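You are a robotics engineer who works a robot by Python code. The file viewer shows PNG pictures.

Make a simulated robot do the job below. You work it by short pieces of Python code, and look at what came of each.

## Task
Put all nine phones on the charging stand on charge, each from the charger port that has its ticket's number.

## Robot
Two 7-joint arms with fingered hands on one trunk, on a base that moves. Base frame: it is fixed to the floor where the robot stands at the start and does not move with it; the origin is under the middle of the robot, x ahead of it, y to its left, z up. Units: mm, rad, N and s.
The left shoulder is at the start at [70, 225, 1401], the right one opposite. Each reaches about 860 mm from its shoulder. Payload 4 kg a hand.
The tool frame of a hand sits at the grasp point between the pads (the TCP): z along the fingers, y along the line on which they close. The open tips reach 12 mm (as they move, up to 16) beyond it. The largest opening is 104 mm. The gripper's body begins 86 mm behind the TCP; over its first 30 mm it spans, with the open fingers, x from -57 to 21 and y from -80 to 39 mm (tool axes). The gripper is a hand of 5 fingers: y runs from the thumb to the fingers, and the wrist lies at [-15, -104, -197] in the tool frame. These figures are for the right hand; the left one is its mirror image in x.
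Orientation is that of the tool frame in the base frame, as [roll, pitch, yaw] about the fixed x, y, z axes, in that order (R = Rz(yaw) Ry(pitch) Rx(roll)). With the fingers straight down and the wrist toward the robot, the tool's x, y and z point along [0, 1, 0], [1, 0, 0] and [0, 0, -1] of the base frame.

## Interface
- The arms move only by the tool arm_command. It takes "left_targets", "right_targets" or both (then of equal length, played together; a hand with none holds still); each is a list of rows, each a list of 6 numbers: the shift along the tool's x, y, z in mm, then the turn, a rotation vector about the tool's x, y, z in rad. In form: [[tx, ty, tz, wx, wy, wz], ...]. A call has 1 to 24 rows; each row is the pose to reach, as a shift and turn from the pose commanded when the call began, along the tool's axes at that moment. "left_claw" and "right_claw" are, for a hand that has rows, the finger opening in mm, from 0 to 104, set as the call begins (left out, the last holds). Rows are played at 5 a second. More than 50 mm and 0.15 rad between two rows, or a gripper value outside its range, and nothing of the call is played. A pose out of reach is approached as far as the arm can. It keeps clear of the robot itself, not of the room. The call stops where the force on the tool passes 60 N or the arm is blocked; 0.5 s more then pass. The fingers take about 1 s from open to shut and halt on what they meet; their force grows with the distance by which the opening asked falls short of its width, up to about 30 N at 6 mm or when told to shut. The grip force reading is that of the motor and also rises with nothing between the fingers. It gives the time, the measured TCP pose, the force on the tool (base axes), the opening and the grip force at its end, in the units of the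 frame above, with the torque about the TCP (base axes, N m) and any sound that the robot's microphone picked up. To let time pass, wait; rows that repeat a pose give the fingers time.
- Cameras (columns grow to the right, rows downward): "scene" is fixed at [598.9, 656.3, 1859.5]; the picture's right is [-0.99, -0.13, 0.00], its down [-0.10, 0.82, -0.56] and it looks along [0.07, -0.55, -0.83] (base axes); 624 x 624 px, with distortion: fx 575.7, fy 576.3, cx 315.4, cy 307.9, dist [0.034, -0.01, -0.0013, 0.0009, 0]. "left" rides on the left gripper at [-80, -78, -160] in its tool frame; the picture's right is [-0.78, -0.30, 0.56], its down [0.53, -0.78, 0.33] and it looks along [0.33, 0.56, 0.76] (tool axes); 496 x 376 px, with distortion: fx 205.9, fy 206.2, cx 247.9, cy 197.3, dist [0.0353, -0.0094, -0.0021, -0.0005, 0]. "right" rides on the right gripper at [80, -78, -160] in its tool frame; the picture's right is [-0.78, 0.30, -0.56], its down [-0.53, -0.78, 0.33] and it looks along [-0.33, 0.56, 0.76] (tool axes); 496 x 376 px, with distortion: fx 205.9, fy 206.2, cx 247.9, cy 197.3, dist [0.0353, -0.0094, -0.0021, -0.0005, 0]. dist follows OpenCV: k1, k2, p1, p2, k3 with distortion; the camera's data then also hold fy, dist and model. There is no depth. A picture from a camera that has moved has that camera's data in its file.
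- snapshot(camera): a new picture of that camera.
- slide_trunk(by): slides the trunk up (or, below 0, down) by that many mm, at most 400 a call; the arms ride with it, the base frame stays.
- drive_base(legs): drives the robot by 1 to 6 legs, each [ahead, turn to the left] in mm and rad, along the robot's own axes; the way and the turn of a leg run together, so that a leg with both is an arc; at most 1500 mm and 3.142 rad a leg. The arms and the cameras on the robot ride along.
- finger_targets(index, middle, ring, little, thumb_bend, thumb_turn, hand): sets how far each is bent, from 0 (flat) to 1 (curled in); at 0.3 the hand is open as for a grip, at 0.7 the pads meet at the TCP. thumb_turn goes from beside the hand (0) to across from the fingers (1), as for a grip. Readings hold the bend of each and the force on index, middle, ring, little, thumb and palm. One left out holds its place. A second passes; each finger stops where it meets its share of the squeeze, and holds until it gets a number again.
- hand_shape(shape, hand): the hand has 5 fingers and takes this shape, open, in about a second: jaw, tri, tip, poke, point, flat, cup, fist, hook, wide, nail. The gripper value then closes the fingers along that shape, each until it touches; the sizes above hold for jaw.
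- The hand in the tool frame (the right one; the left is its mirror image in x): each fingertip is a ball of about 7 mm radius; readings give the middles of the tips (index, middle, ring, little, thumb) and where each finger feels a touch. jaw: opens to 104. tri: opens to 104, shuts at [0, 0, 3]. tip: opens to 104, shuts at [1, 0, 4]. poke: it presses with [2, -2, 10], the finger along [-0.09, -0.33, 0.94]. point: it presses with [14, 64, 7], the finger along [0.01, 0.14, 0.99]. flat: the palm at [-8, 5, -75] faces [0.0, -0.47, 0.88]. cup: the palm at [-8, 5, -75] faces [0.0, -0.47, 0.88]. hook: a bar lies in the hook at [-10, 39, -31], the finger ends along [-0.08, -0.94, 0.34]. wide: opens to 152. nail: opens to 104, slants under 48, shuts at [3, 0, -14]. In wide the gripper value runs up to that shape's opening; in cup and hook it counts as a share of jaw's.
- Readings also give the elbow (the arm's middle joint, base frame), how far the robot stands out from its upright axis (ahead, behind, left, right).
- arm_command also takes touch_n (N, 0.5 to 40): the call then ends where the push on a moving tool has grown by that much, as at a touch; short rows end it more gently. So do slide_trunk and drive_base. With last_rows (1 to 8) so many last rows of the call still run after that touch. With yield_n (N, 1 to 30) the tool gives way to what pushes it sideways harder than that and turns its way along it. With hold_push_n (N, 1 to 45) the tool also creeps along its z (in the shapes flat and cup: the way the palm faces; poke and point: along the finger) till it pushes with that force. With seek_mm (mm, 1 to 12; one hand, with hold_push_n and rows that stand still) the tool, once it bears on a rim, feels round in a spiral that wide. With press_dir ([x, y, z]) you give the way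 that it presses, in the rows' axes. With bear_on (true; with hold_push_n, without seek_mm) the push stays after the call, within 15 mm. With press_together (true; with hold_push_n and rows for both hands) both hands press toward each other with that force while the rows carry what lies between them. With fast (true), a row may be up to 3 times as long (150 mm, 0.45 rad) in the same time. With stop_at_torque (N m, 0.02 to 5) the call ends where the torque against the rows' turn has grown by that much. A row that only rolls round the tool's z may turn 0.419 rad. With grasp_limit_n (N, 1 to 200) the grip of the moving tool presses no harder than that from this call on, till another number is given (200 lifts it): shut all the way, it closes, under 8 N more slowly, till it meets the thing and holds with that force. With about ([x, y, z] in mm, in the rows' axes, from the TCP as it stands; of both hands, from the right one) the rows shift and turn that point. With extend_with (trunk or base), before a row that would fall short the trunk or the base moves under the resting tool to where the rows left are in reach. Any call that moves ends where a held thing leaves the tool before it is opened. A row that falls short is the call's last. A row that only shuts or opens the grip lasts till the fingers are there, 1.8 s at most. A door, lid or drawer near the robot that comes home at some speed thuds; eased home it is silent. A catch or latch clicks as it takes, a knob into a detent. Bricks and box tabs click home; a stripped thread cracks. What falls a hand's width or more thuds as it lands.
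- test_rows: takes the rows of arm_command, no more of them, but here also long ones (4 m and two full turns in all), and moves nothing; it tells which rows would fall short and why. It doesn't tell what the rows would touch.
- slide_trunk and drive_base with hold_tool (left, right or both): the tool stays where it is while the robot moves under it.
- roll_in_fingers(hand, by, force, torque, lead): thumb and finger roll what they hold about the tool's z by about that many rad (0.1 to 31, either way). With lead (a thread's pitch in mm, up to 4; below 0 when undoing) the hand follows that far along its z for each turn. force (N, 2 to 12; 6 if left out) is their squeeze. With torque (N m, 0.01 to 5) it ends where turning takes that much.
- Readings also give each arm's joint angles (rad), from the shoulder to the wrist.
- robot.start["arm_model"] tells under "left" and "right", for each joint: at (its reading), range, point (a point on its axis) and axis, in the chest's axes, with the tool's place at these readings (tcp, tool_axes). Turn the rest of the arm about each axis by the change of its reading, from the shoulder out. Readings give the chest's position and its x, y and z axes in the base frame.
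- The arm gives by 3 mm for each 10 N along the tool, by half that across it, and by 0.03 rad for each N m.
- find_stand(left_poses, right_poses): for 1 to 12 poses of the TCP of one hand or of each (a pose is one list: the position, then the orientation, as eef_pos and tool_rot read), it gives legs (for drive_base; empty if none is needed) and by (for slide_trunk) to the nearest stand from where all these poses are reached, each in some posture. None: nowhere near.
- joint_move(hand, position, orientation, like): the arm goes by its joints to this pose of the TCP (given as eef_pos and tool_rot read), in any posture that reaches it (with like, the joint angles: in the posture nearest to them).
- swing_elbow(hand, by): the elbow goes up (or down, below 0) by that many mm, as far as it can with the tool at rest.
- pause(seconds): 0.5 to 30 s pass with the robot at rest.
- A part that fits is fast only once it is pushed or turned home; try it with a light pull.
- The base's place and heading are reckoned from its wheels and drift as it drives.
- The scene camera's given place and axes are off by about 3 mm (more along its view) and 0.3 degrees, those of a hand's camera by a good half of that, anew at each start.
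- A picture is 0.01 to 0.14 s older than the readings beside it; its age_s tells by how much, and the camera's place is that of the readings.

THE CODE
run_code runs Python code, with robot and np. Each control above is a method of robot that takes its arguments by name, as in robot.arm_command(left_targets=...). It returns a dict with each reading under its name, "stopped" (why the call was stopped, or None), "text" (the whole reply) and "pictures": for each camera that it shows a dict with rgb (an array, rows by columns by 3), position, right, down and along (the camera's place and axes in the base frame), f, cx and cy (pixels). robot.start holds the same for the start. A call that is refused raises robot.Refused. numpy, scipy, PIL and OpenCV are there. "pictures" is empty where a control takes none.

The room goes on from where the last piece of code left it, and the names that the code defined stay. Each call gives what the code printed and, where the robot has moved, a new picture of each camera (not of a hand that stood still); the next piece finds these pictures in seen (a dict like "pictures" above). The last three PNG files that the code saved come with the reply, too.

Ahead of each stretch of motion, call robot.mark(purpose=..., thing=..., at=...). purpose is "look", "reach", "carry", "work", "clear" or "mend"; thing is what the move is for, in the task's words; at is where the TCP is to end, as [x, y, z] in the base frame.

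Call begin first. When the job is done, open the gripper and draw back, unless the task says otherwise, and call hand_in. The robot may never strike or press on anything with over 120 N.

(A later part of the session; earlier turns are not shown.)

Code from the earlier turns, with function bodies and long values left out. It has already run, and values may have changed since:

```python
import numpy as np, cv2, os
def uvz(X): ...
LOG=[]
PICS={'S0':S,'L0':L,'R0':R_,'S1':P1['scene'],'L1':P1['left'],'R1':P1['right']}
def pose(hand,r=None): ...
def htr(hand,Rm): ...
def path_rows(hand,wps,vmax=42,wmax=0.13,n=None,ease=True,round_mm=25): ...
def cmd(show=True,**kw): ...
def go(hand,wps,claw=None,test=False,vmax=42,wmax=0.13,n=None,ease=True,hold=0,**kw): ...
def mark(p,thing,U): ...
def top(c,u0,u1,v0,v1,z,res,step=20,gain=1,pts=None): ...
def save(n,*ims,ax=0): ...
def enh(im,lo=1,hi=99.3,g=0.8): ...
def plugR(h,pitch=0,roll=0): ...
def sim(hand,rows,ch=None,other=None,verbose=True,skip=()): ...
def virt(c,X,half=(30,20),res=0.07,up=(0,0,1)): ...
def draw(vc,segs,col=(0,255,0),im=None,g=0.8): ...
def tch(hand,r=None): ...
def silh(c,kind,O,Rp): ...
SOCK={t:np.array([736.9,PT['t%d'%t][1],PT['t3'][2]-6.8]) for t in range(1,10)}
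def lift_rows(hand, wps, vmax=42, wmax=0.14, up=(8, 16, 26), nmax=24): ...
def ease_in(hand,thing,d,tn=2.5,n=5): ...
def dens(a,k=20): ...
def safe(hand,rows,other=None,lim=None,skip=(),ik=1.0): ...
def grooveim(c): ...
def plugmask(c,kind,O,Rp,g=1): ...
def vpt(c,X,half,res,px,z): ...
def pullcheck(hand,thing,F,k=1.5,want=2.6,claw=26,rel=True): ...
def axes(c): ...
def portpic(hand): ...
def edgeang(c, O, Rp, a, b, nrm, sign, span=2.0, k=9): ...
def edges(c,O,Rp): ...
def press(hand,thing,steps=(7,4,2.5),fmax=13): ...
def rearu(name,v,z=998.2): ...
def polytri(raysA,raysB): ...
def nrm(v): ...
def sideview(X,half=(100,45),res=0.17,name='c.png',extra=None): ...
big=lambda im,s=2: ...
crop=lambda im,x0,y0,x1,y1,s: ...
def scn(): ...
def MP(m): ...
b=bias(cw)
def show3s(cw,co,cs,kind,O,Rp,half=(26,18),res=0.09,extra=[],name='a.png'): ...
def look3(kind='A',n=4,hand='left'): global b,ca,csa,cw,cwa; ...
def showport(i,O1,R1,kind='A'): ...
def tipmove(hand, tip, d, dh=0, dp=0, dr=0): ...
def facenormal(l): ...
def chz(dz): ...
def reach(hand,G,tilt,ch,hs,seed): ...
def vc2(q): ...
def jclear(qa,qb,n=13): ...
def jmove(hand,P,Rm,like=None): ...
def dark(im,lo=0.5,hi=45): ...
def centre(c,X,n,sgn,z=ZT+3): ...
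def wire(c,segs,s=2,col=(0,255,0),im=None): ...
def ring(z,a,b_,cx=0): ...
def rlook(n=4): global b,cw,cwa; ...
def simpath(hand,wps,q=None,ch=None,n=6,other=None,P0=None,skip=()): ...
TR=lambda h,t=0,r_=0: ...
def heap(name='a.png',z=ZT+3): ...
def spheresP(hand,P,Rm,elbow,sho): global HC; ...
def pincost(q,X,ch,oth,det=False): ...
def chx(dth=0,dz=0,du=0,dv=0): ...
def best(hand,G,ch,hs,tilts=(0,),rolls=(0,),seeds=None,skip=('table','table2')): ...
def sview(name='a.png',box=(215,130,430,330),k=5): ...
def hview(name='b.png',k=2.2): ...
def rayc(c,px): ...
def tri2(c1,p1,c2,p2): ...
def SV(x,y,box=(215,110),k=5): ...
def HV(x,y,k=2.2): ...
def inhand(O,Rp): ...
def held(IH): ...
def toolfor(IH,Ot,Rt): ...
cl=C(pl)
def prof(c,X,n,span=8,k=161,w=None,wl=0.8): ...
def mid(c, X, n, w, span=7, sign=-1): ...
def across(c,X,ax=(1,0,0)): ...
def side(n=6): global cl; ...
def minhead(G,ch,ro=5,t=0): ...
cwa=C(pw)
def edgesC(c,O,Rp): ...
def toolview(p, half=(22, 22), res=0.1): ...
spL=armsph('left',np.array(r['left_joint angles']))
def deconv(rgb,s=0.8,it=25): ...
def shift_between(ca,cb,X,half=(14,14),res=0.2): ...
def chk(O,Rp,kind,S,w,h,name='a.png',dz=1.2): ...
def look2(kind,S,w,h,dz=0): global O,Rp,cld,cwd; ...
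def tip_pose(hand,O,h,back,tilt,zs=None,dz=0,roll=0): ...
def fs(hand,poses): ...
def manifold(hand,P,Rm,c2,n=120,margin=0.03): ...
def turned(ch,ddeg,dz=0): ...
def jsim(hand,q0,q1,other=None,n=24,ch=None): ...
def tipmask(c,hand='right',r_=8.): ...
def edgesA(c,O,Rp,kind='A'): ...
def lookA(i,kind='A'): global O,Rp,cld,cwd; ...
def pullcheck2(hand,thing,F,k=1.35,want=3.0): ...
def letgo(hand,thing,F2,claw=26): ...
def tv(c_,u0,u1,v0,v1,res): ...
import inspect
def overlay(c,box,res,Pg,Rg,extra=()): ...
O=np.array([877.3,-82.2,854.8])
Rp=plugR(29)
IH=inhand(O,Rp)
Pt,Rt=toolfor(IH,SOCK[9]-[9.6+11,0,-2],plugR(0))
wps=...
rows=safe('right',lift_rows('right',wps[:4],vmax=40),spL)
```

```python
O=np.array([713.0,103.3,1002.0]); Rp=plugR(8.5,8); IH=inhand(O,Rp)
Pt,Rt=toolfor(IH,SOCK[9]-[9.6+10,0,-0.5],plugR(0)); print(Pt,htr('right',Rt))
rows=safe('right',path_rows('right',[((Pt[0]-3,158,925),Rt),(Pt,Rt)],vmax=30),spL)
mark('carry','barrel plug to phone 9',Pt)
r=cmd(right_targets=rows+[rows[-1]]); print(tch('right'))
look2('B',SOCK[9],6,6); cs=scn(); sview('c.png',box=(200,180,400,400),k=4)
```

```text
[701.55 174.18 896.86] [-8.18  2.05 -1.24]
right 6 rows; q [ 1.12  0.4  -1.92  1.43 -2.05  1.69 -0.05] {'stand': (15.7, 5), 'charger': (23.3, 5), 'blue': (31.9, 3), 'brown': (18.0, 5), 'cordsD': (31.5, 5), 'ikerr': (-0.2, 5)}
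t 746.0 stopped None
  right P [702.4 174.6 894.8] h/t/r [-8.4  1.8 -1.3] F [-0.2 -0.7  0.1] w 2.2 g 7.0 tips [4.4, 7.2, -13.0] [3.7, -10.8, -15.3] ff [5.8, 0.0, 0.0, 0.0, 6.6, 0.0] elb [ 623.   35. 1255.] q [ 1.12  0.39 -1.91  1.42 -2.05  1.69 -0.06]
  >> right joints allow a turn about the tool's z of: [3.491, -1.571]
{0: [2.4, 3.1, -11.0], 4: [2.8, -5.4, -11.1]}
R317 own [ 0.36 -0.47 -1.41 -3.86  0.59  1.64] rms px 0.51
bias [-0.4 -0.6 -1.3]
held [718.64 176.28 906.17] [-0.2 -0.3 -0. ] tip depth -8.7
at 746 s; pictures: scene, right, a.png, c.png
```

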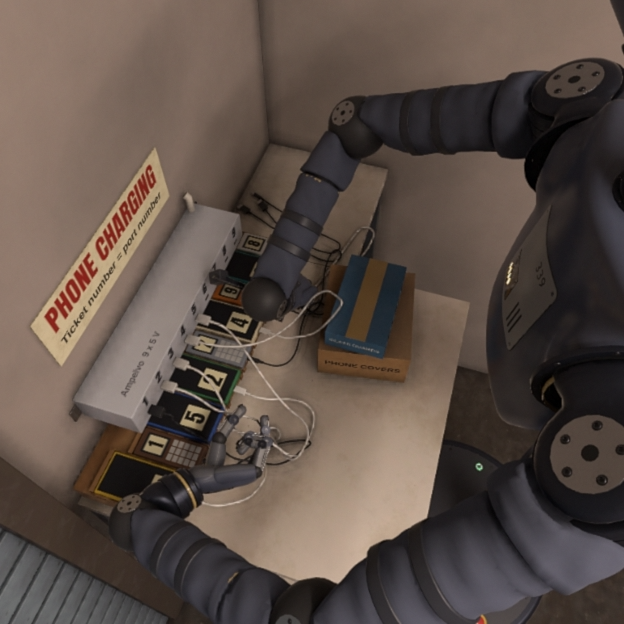

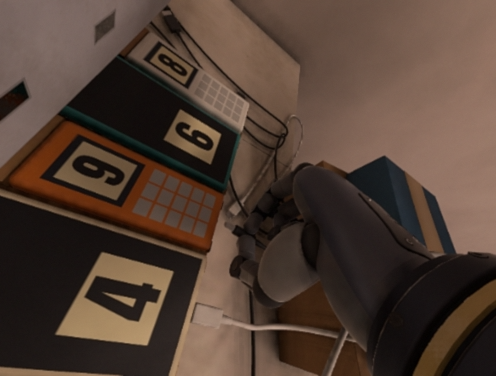

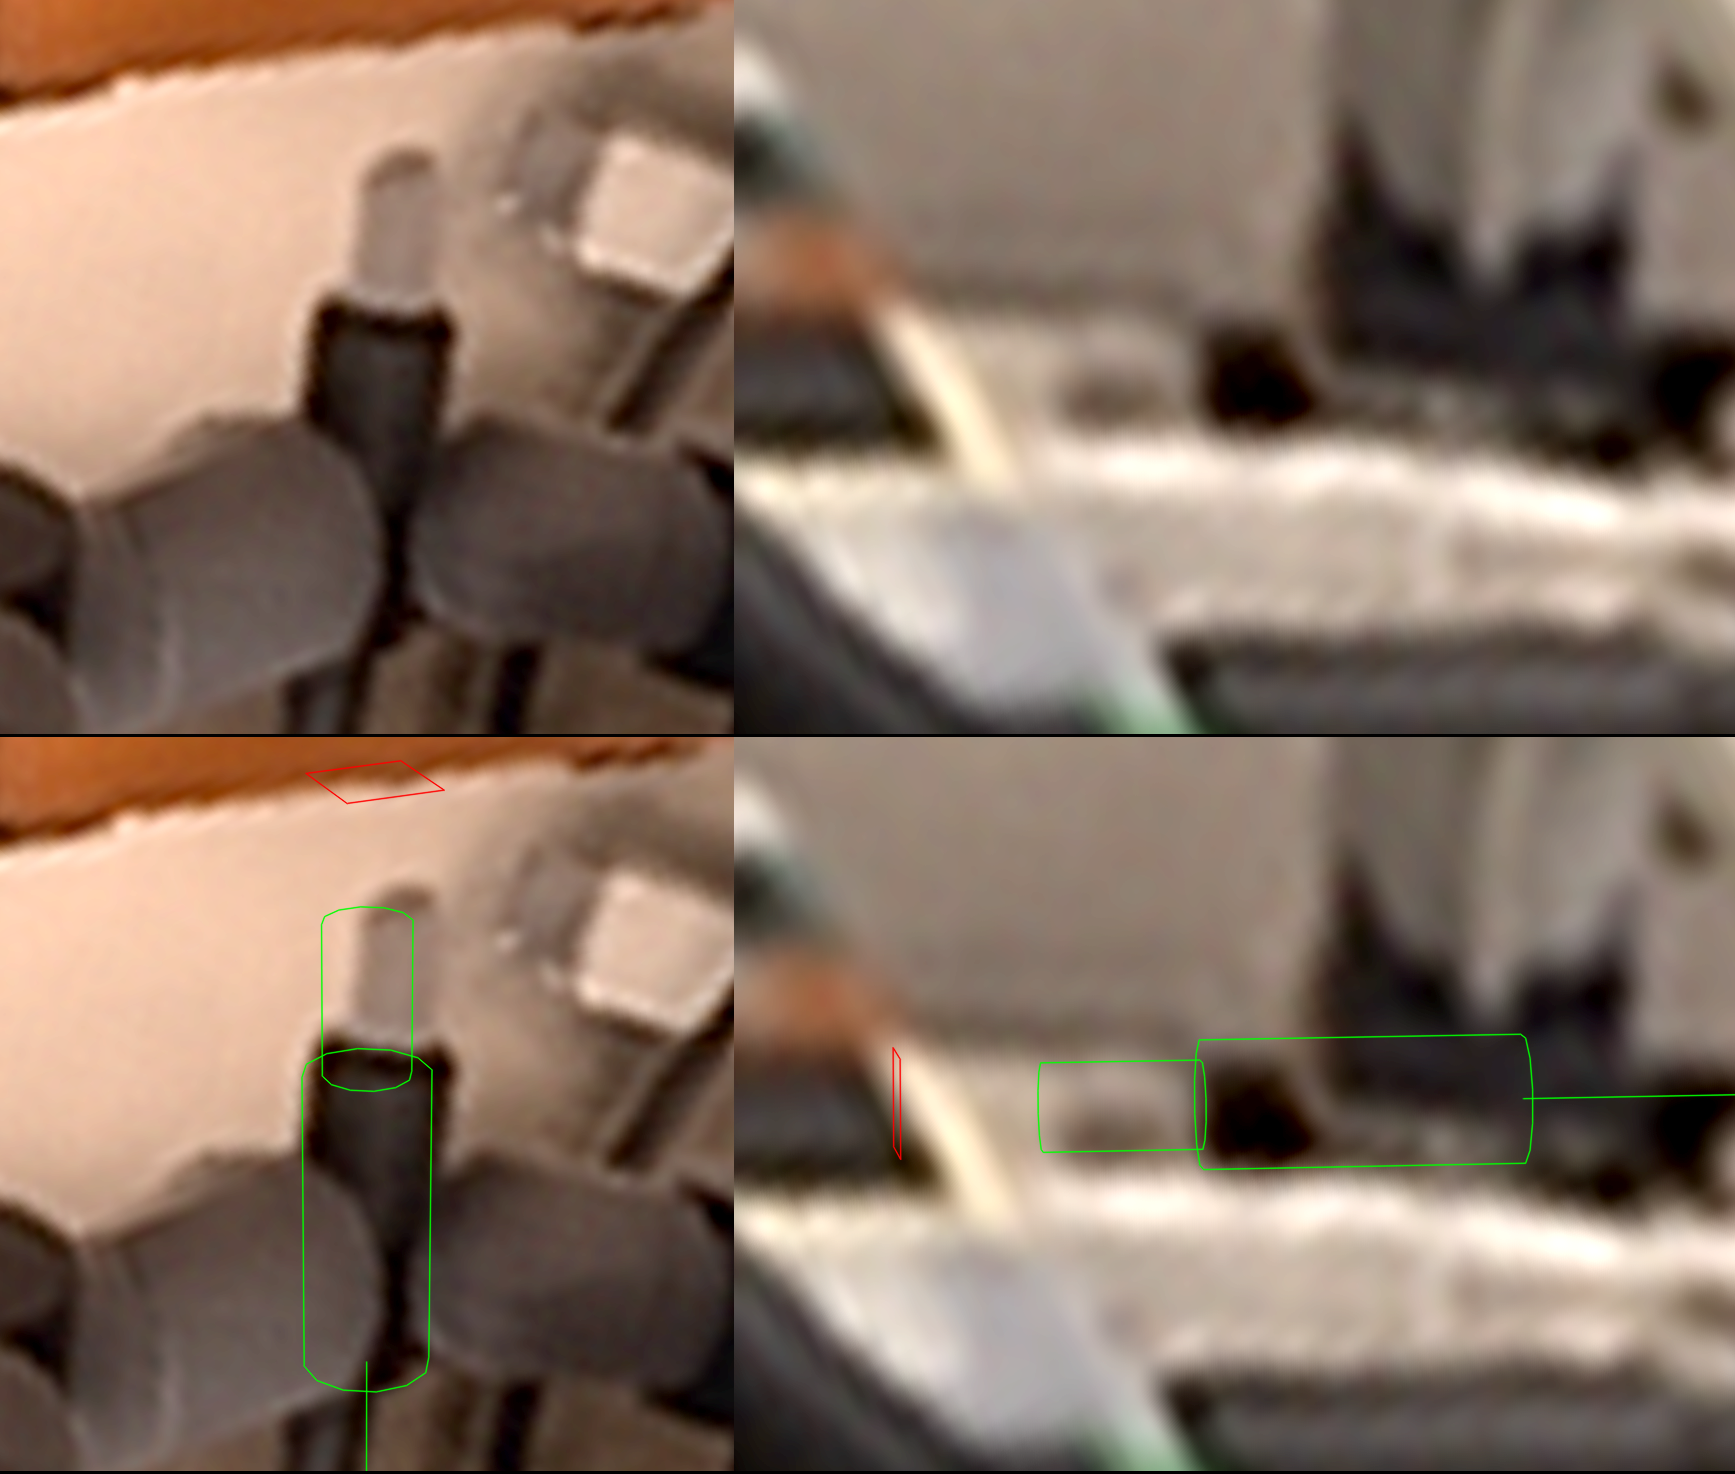

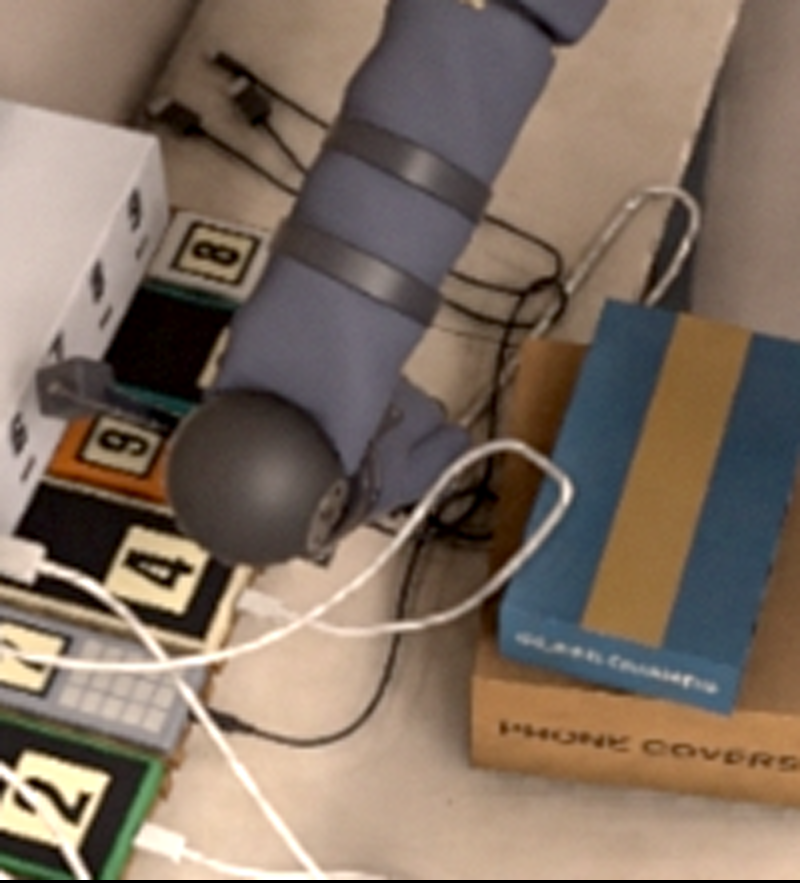

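```python
for L in LOG:
    for h_,t0,t1 in(('left',170,186),('right',504,524)):
        if t0<L['time']<t1 and h_+'_width' in L:
            P,Rm=pose(h_,L); t=L.get(h_+'_touch') or [None]*5
            print(L['time'],h_,P.round(1),htr(h_,Rm).round(0),'F',uvz(L.get(h_+'_mean force',L[h_+'_force'])).round(1),'w',L[h_+'_width'],'ff',L[h_+'_finger forces'][0],L[h_+'_finger forces'][4],t[0],t[4],[l for l in L['text'].split('\n') if 'heard' in l],L['stopped'])
names=[k for k in PICS if k.startswith('R') and k[1:].isdigit() and int(k[1:])>=310]; print(names)
ims=[cv2.resize(enh(PICS[k]['rgb'][205:270,210:285],g=0.7),None,fx=7,fy=7,interpolation=cv2.INTER_CUBIC) for k in names[-4:]]
for im in ims:
    for x in range(0,525,70): im[:,x]=(im[:,x]*0.5+np.array([0,127,127])).astype(np.uint8)
    for y in range(0,455,70): im[y]=(im[y]*0.5+np.array([0,127,127])).astype(np.uint8)
save('a.png',np.concatenate(ims[:2],1),np.concatenate(ims[2:],1))
```

```text
170.4 left [619.4 463.5 842.6] [ 2.  1. -1.] F [0.3 0.  1.7] w 5.4 ff 3.9 3.2 [-6.0, 4.5, -12.2] [-1.8, -4.4, -13.8] [] None
172.2 left [700.9 512.6 894.1] [-6.  1. -1.] F [-0.1  0.8  0.1] w 2.6 ff 16.3 16.1 [-2.4, 2.8, -11.0] [-1.0, -4.9, -12.2] [] None
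173.4 left [707.6 510.3 897.2] [ 2.  1. -1.] F [0.3 0.2 0. ] w 2.6 ff 16.4 16.1 [-1.9, 3.2, -10.8] [-1.6, -4.9, -13.1] [] None
175.2 left [715.7 511.8 896.3] [ 2.  1. -1.] F [-0.1 -0.   0.2] w 2.5 ff 16.6 16.2 [-1.9, 3.2, -11.8] [-2.0, -5.4, -13.4] [] stopped in row 6 (left hand): the force on the tool changed by as much as was asked; the commanded pose now lies on the row's line, as far along as the tool got
176.2 left [717.8 510.8 896.8] [ 2.  1. -1.] F [-7.   0.9 -0.1] w 2.5 ff 16.7 15.8 [-2.7, 2.9, -11.9] [-1.0, -4.6, -13.7] [] None
177.4 left [719.8 512.3 896.6] [ 2.  1. -1.] F [-11.4   1.3   0. ] w 2.0 ff 16.5 15.4 [-1.3, 3.0, -12.3] [0.3, -4.5, -13.1] [] None
178.5 left [723.  511.3 896.5] [ 2.  1. -1.] F [-9.6  1.7  0.3] w 1.8 ff 17.5 16.1 [-1.9, 2.9, -11.2] [-0.7, -4.1, -12.4] ['heard: snap'] None
179.7 left [721.6 512.  896.3] [ 2.  1. -1.] F [ 1.  -0.4 -0.5] w 2.2 ff 17.0 17.3 [-1.7, 3.5, -10.7] [-3.3, -4.6, -12.3] [] None
180.4 left [721.1 512.1 896. ] [ 2.  1. -1.] F [ 4.  -0.8 -0.4] w 2.2 ff 17.1 17.5 [-1.9, 2.9, -11.0] [-2.6, -5.3, -11.4] [] None
181.1 left [721.  512.4 896.5] [ 2.  1. -1.] F [-0.5  0.1  0.3] w 6.3 ff 0.0 0.0 None None [] None
182.8 left [668.1 519.8 945.7] [ 5.  3. -0.] F [0.3 0.7 0.7] w 26.2 ff 0.0 0.1 None None [] None
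184.6 left [550.8 491.2 856.8] [-8. -0.  0.] F [-0.4 -0.8  0.1] w 35.6 ff 0.0 0.0 None None [] None
185.5 left [551.1 494.1 846.1] [-8. -0.  0.] F [ 0.7  0.3 -0.1] w 28.6 ff 0.0 0.0 None None [] None
505.0 right [711.3 -92.7 843.5] [-85.   0.   0.] F [-0.8 -0.1  2.6] w 4.5 ff 4.3 4.2 [1.8, 3.4, -10.1] [2.3, -5.6, -11.7] [] None
510.7 right [ 741.3  111.1 1044.5] [15. -0. 16.] F [ 0.4  0.1 -0.5] w 2.2 ff 15.7 16.2 [1.8, 2.4, -10.1] [1.2, -5.6, -9.7] [] None
516.8 right [704.6 304.7 903.7] [-3. -0.  9.] F [ 0.2 -0.2 -0.3] w 2.0 ff 16.8 17.1 [1.7, 1.9, -10.1] [2.0, -6.4, -10.1] [] None
['R310', 'R311', 'R312', 'R313', 'R314', 'R316', 'R317']
at 746 s; pictures: a.png
```

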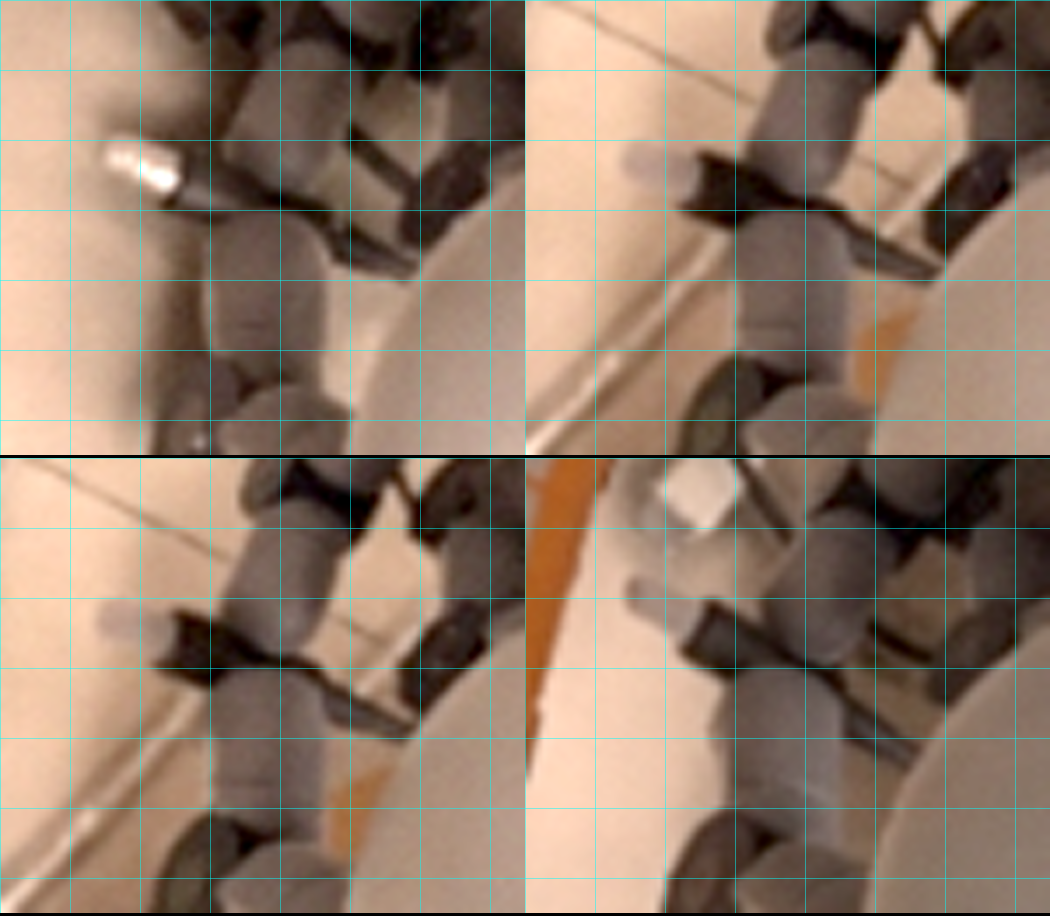

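```python
O=np.array([718.4,174.8,904.6]); Rp=plugR(-5.5,0); IH=inhand(O,Rp)
Pt,Rt=toolfor(IH,SOCK[9]-[9.6+5.5,0,-2.0],plugR(0)); print(Pt,htr('right',Rt))
mark('carry','barrel plug to phone 9',Pt)
r=go('right',[(Pt,Rt)],n=3,hold=2); print(tch('right'))
look2('B',SOCK[9],6,6)
```

```text
[705.87 174.25 898.66] [-2.89  1.78 -1.29]
t 747.5 stopped None
  right P [706.8 173.7 901.4] h/t/r [-2.9  1.8 -1.3] F [-0.9 -0.3  0.6] w 2.2 g 6.9 tips [4.4, 7.2, -13.0] [3.7, -10.8, -15.3] ff [5.7, 0.0, 0.1, 0.0, 6.6, 0.0] elb [ 622.   32. 1262.] q [ 1.14  0.4  -1.94  1.46 -2.08  1.68 -0.11]
  >> right joints allow a turn about the tool's z of: [3.665, -1.396]
{0: [3.9, 3.1, -11.3], 4: [3.4, -5.0, -11.3]}
R319 own [-0.62  0.01 -0.85 -2.69  1.28  2.53] rms px 0.48
bias [-0.  -0.9  1. ]
held [722.33 175.74 908.94] [-0.1 -0.  -0. ] tip depth -5.0
at 748 s; pictures: scene, right, a.png
```

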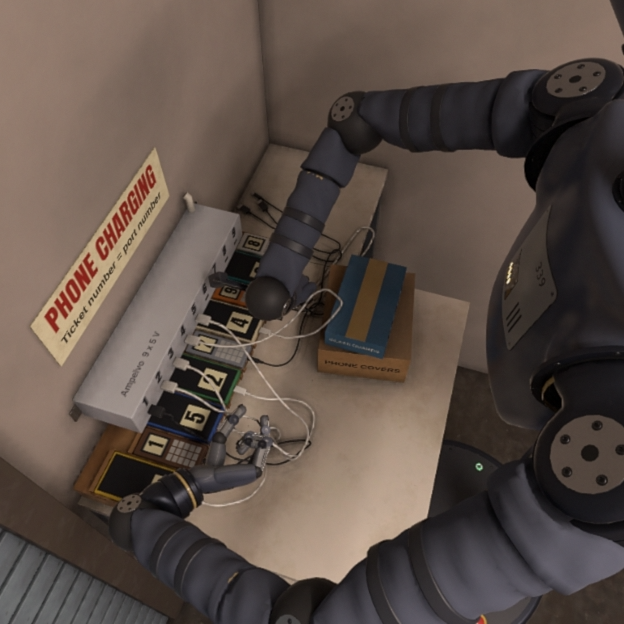

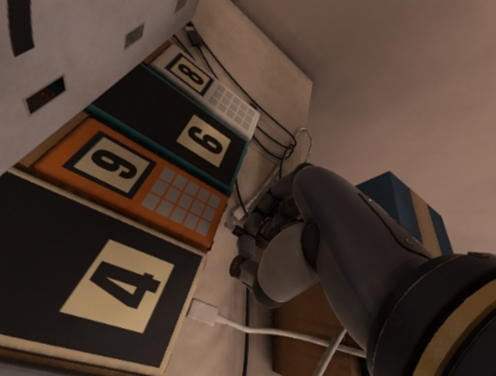

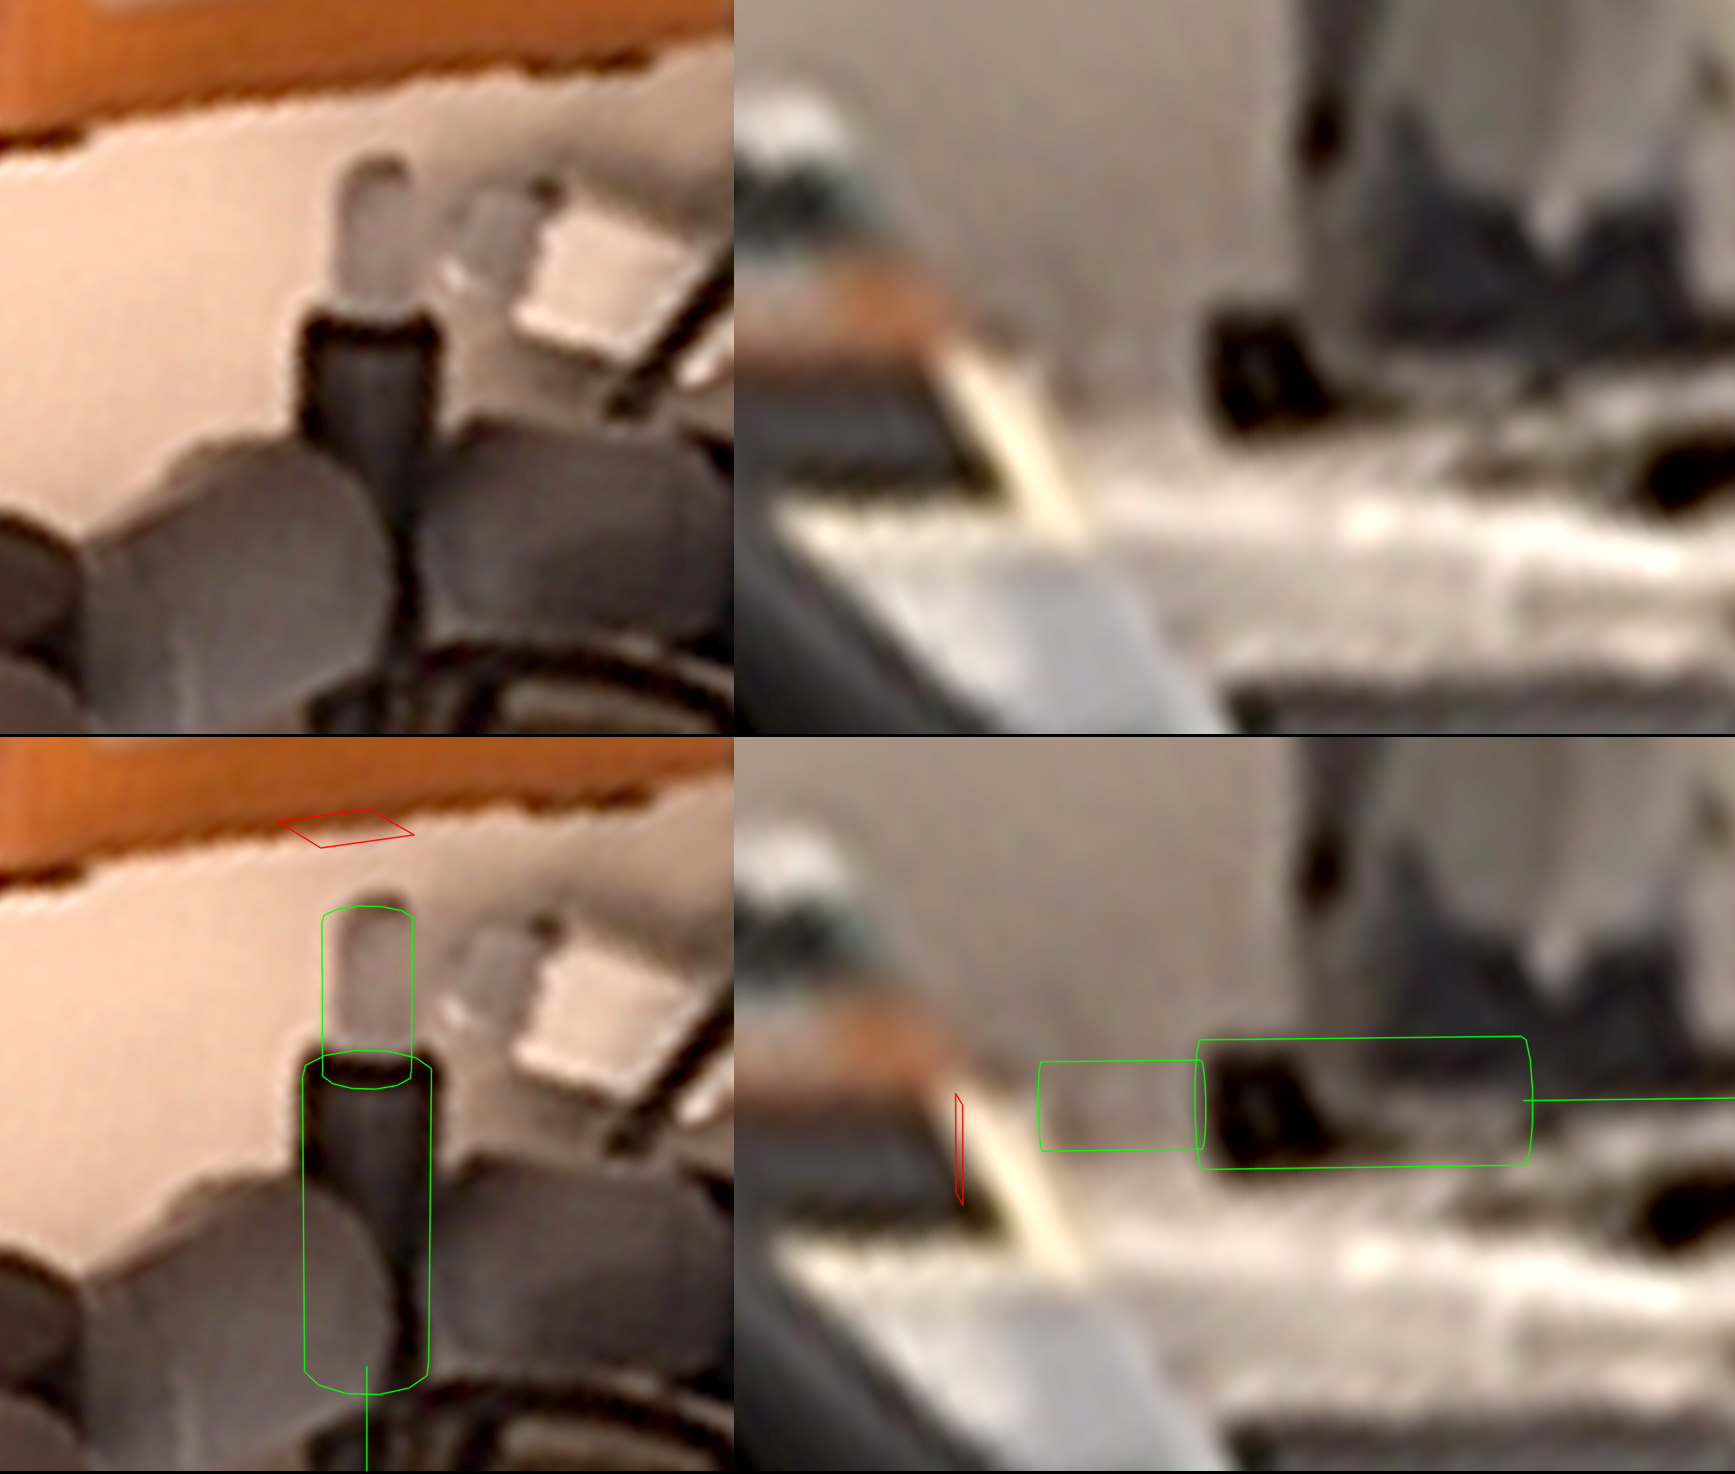

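```python
side(40); cld=dict(cl); cld['rgb']=deconv(cl['rgb'],0.7,15)
v2=virt(cld,O-[6,0,9],(34,36),0.08)
seg=silh(cl,'C',SOCK[4]-[0.8,0,0],plugR(0))+silh(cl,'B',SOCK[7]-[1.8,0,0],plugR(0))+silh(cl,'C',SOCK[2]-[0.8,0,0],plugR(0))
top9=[(np.array([737.5,v_,913.2]),np.array([760,v_,913.2])) for v_ in (14,)]
save('a.png',np.concatenate([draw(v2,[]),draw(v2,seg+top9,(255,0,0),draw(v2,silh(cl,'B',O,Rp)))],1))
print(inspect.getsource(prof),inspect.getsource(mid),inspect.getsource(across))
```

```text
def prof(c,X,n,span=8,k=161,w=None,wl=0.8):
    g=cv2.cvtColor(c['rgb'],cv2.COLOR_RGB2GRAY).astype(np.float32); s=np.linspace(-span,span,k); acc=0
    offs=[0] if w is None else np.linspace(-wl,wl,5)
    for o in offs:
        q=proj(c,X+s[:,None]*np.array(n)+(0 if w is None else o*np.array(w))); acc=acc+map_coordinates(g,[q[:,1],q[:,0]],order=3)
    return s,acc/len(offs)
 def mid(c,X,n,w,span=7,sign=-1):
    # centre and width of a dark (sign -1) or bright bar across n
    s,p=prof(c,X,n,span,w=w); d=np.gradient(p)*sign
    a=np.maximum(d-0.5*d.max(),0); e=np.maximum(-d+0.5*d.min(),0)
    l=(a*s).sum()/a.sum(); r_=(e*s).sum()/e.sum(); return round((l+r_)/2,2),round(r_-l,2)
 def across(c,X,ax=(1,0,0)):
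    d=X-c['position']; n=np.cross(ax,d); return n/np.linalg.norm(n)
at 748 s; pictures: a.png
```

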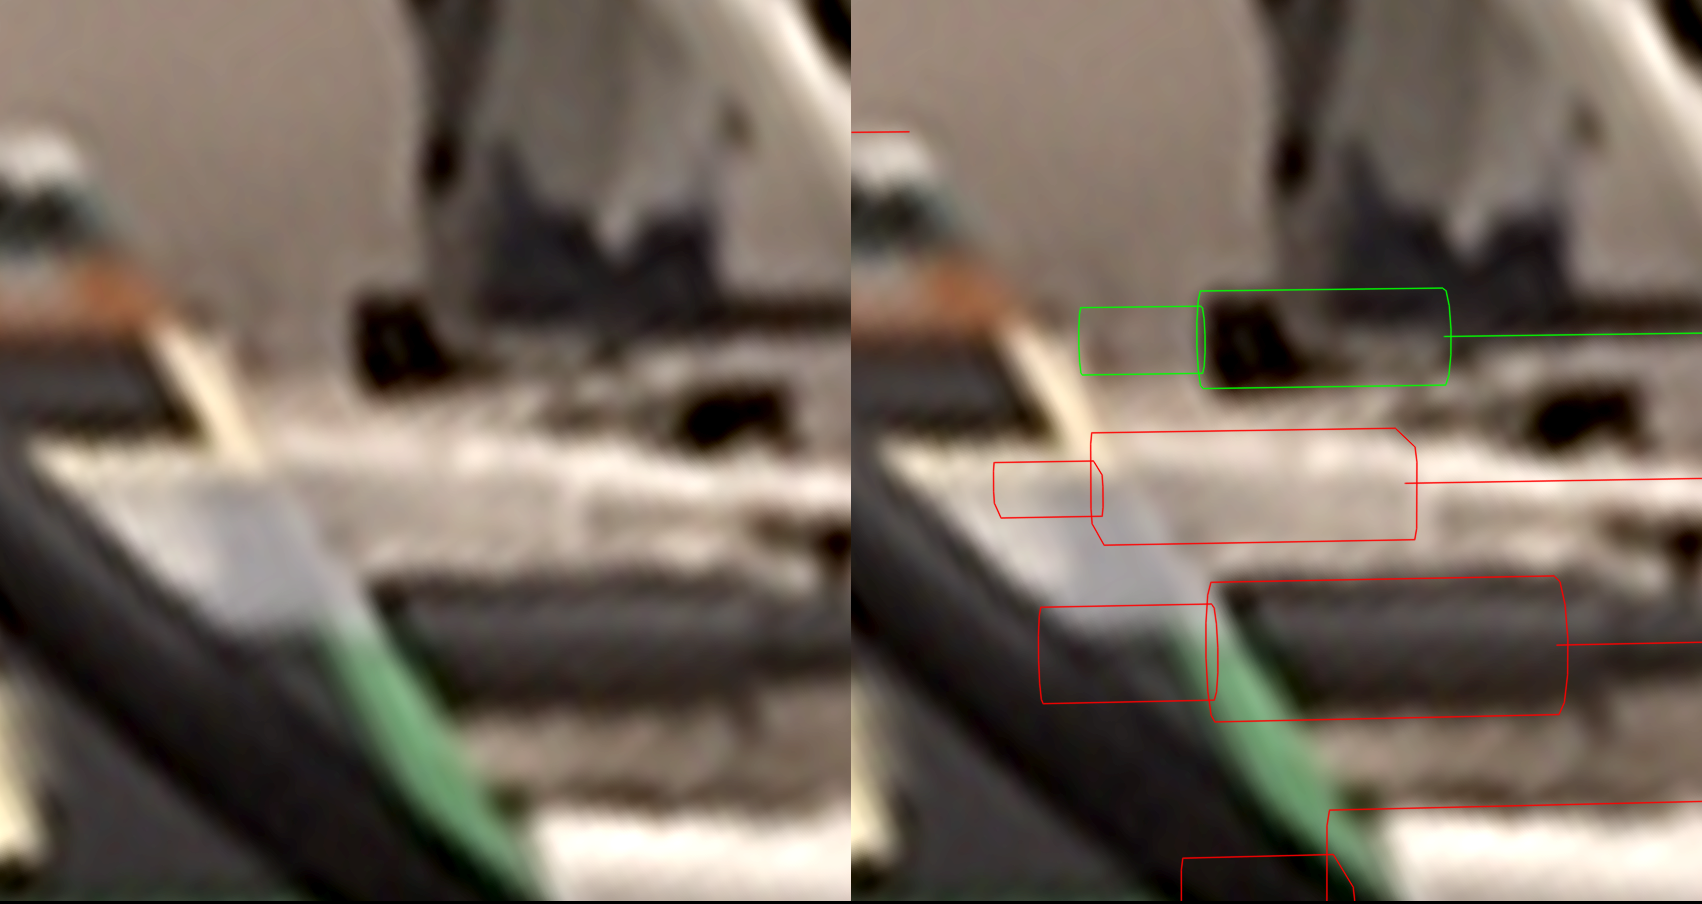

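```python
cwd=dict(cwa); cwd['rgb']=deconv(cwa['rgb'],0.6,12)
im=enh(top(cwd,700,800,125,285,913.2,0.12,step=10),g=0.7); save('a.png',im)
# keypad columns of phone 9 and its outer edges
for u in (742,760,775):
    s,p=prof(cwa,np.array([u,175.5,913.2]),(0,1,0),span=36,k=289,w=(1,0,0)); d=np.gradient(p)
    pk=[(round(175.5+s[i],1),round(d[i],1)) for i in range(2,len(d)-2) if abs(d[i])>0.5 and abs(d[i])==np.abs(d[i-2:i+3]).max()]; print(u,pk)
print('plug4',mid(cwa,np.array([727,240.75,909.6]),(0,1,0),(1,0,0),span=9,sign=1))
n=across(cwa,O)
for a in (6,3,-3,-5): print(a,mid(cwa,O+[a,0,0],n,(1,0,0),span=5.5 if a>0 else 7,sign=-1),n.round(2))
```

```text
742 [(np.float64(142.2), np.float32(0.7)), (np.float64(144.2), np.float32(-0.9)), (np.float64(146.5), np.float32(-1.2)), (np.float64(150.8), np.float32(-0.7)), (np.float64(152.5), np.float32(4.4)), (np.float64(190.8), np.float32(0.6)), (np.float64(192.8), np.float32(0.6)), (np.float64(196.0), np.float32(0.7)), (np.float64(198.0), np.float32(1.5)), (np.float64(201.2), np.float32(-3.3)), (np.float64(202.5), np.float32(-1.3)), (np.float64(206.0), np.float32(8.5)), (np.float64(208.8), np.float32(-7.1)), (np.float64(210.8), np.float32(0.6))]
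760 [(np.float64(142.5), np.float32(3.5)), (np.float64(144.5), np.float32(-1.5)), (np.float64(146.2), np.float32(-1.9)), (np.float64(152.2), np.float32(5.3)), (np.float64(157.5), np.float32(2.4)), (np.float64(168.8), np.float32(-2.4)), (np.float64(170.2), np.float32(2.4)), (np.float64(181.2), np.float32(-2.4)), (np.float64(182.8), np.float32(2.9)), (np.float64(189.2), np.float32(0.6)), (np.float64(194.0), np.float32(-3.1)), (np.float64(200.8), np.float32(-3.5)), (np.float64(203.5), np.float32(-1.9)), (np.float64(205.8), np.float32(11.3)), (np.float64(208.8), np.float32(-16.4))]
775 [(np.float64(142.5), np.float32(3.7)), (np.float64(144.8), np.float32(-1.7)), (np.float64(147.0), np.float32(-1.9)), (np.float64(152.2), np.float32(5.7)), (np.float64(157.5), np.float32(1.5)), (np.float64(168.5), np.float32(-1.7)), (np.float64(170.2), np.float32(1.7)), (np.float64(181.5), np.float32(-1.6)), (np.float64(182.8), np.float32(2.2)), (np.float64(194.0), np.float32(-2.0)), (np.float64(198.2), np.float32(-0.8)), (np.float64(200.5), np.float32(-3.7)), (np.float64(203.2), np.float32(-2.3)), (np.float64(205.5), np.float32(10.9)), (np.float64(208.8), np.float32(-17.1))]
plug4 (np.float64(-4.89), np.float64(-1.15))
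6 (np.float64(0.69), np.float64(2.46)) [ 0.    0.9  -0.44]
3 (np.float64(-0.76), np.float64(5.75)) [ 0.    0.9  -0.44]
-3 (np.float64(-0.11), np.float64(8.52)) [ 0.    0.9  -0.44]
-5 (np.float64(0.02), np.float64(8.48)) [ 0.    0.9  -0.44]
at 748 s; pictures: a.png
```

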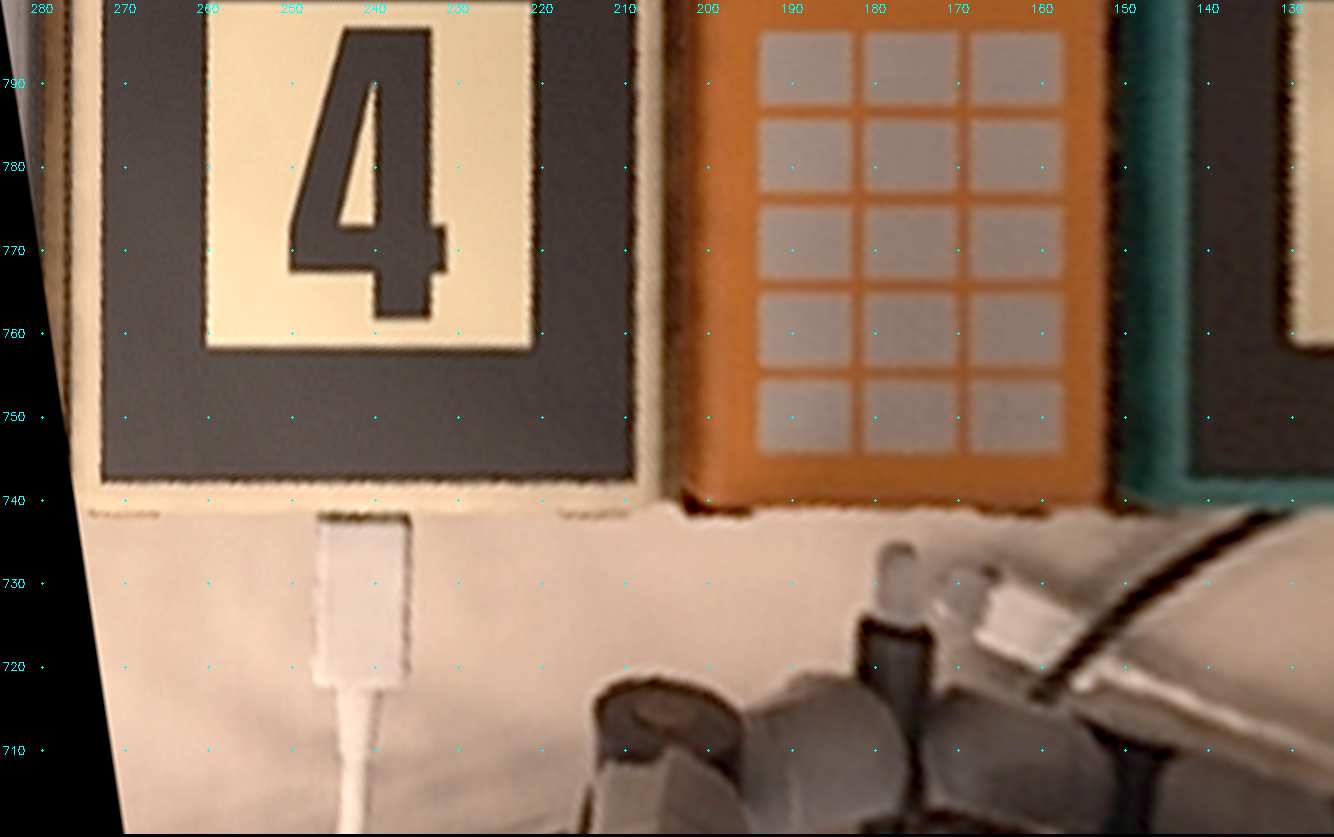

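```python
O=np.array([722.0,175.3,908.55]); Rp=plugR(-2.5,-3); IH=inhand(O,Rp); b0=b.copy()
S9=np.array([736.9,175.75,906.46])
Pt,Rt=toolfor(IH,S9-[9.6+2.2,0,0],plugR(0)); print(Pt,htr('right',Rt),pose('right')[0])
mark('carry','barrel plug to phone 9',Pt)
r=go('right',[(Pt,Rt)],n=2,hold=2); print(tch('right'))
look2('B',S9,6,6)
n=across(cwa,O)
for a in (7,4,-3,-5): print(a,mid(cwa,O+[a,0,0],n,(1,0,0),span=5.5 if a>0 else 7,sign=-1))
```

```text
[710.37 173.47 898.53] [-0.51  4.78 -1.27] [706.78 173.69 901.4 ]
t 748.4 stopped None
  right P [710.2 173.9 897.6] h/t/r [-0.4  4.8 -1.2] F [ 0.  -0.7  0.8] w 2.1 g 7.0 tips [4.4, 7.2, -13.0] [2.3, -10.2, -14.9] ff [5.9, 0.1, 0.0, 0.1, 6.5, 0.1] elb [ 620.   29. 1261.] q [ 1.14  0.41 -1.96  1.49 -2.15  1.66 -0.08]
  >> right joints allow a turn about the tool's z of: [3.665, -1.222]
{0: [3.3, 2.7, -10.9], 4: [3.5, -5.2, -10.0]}
R320 own [-0.8  -0.35 -1.19 -3.96  0.54  4.75] rms px 0.60
bias [ 0.3 -0.7 -0.6]
held [724.63 175.96 907.18] [0.1 0.  0. ] tip depth -2.7
7 (np.float64(0.25), np.float64(5.06))
4 (np.float64(0.39), np.float64(5.01))
-3 (np.float64(0.41), np.float64(8.52))
-5 (np.float64(0.35), np.float64(8.46))
at 749 s; pictures: scene, right, a.png
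```

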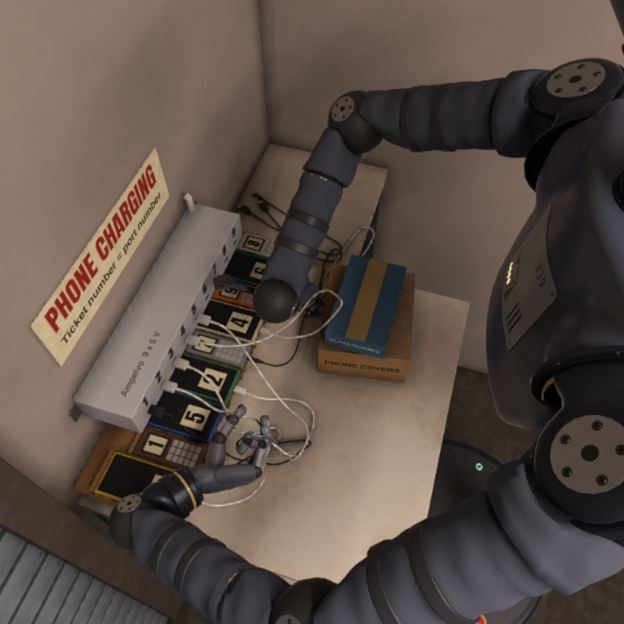

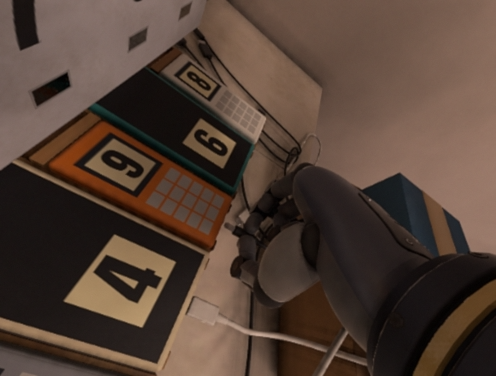

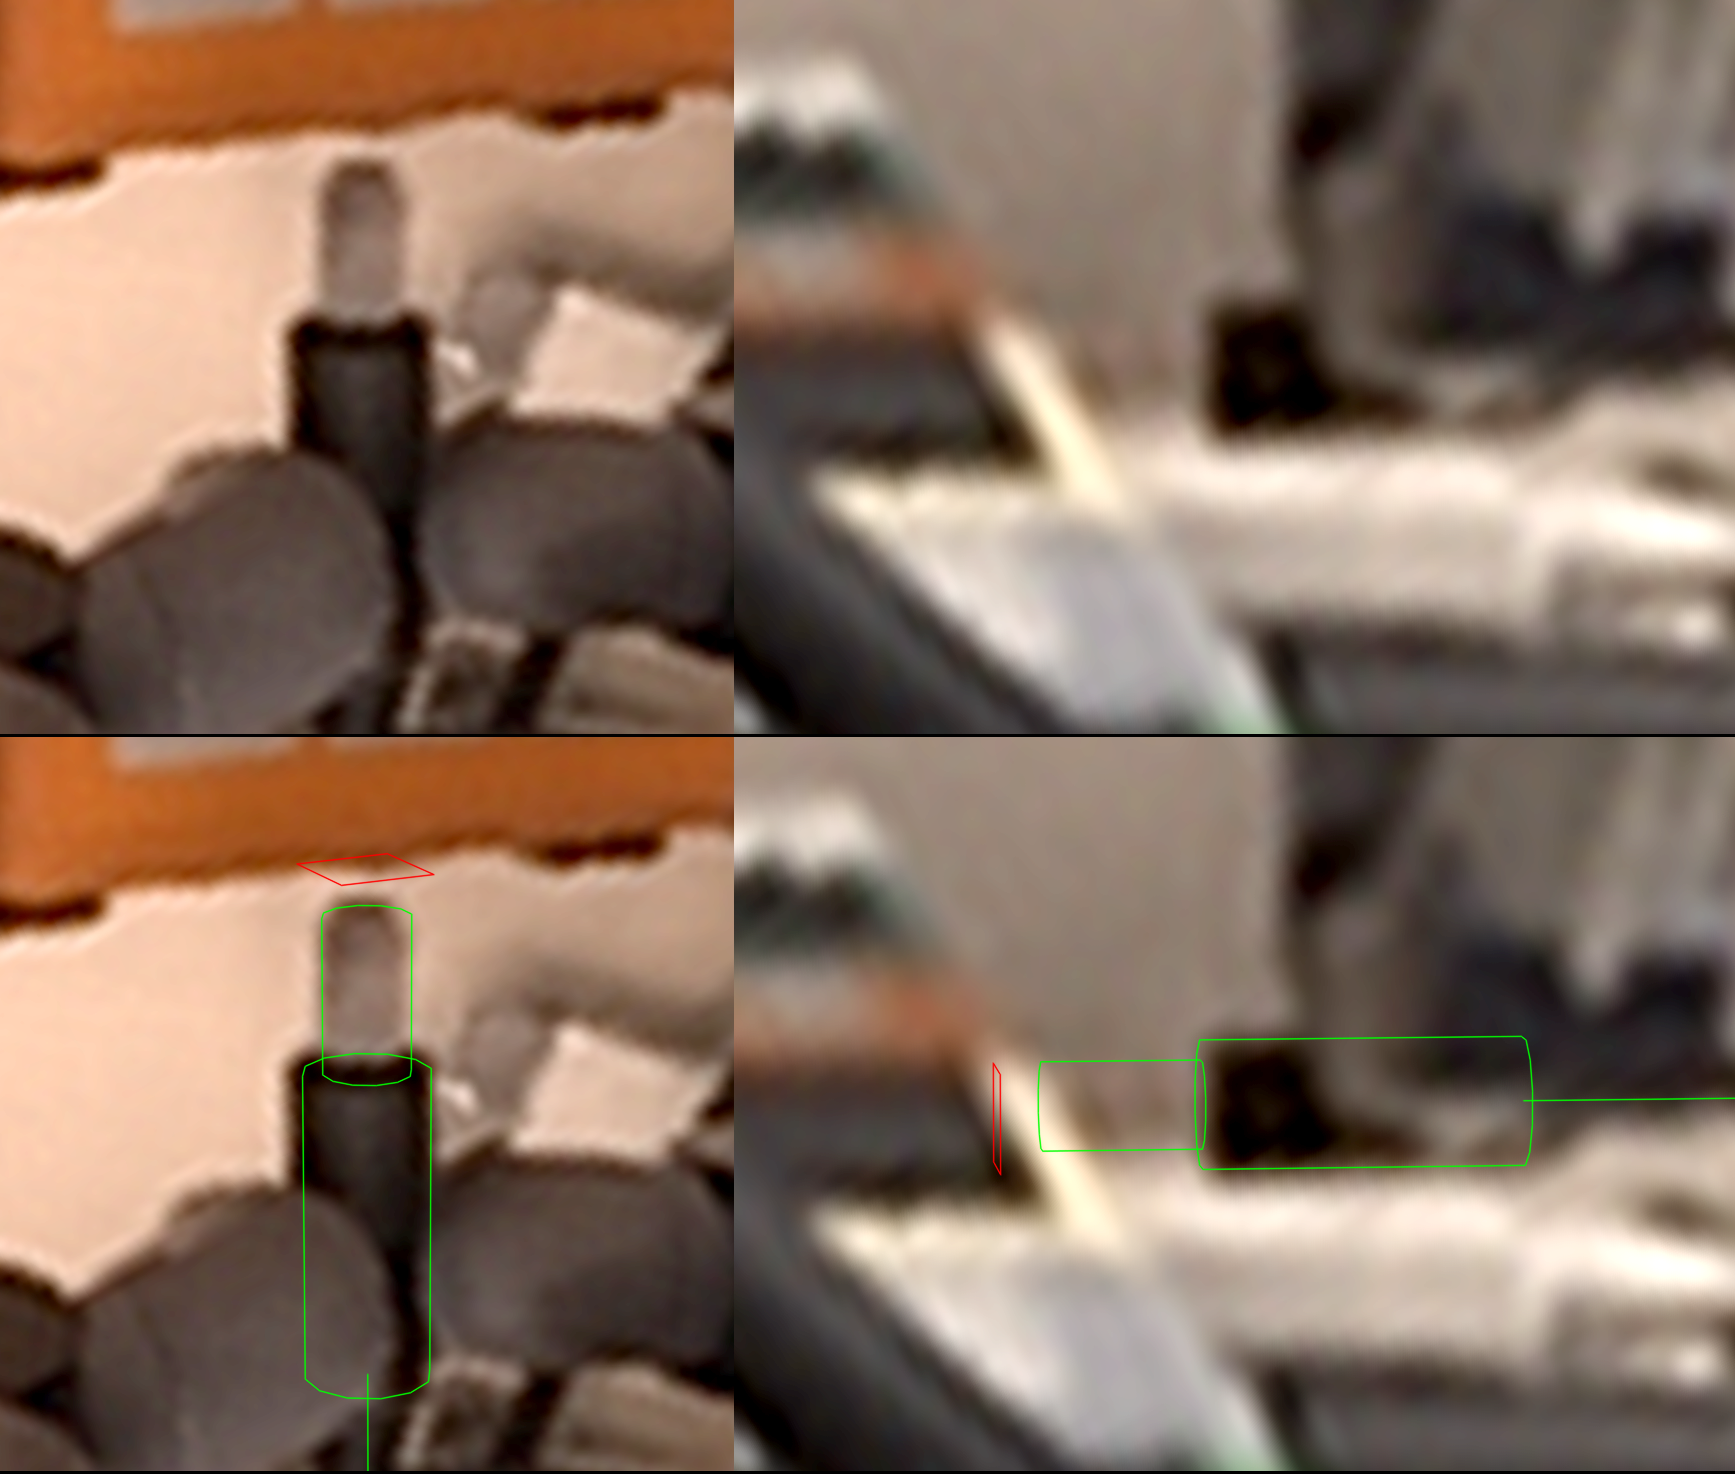

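```python
r=ease_in('right','barrel plug into phone 9',(7.5,-0.3,-0.3),tn=2.5,n=6)
look2('B',S9,6,6)
```

```text
moved [ 5.  -0.4 -0.2] F [-1.1 -0.8 -0.7] w 2.5 stopped in row 7 (right hand): the force on the tool changed by as much as was asked; the commanded pose now lies on the row's line, as far along as the tool got [] {0: [4.9, 2.9, -10.0], 4: [5.7, -4.7, -9.8]}
R321 own [-0.75 -0.04 -1.16 -3.01  0.55  3.91] rms px 0.66
bias [ 0.2 -1.1 -0.4]
held [729.63 176.01 906.74] [ 0.1  0.  -0. ] tip depth 2.3
at 750 s; pictures: scene, right, a.png
```

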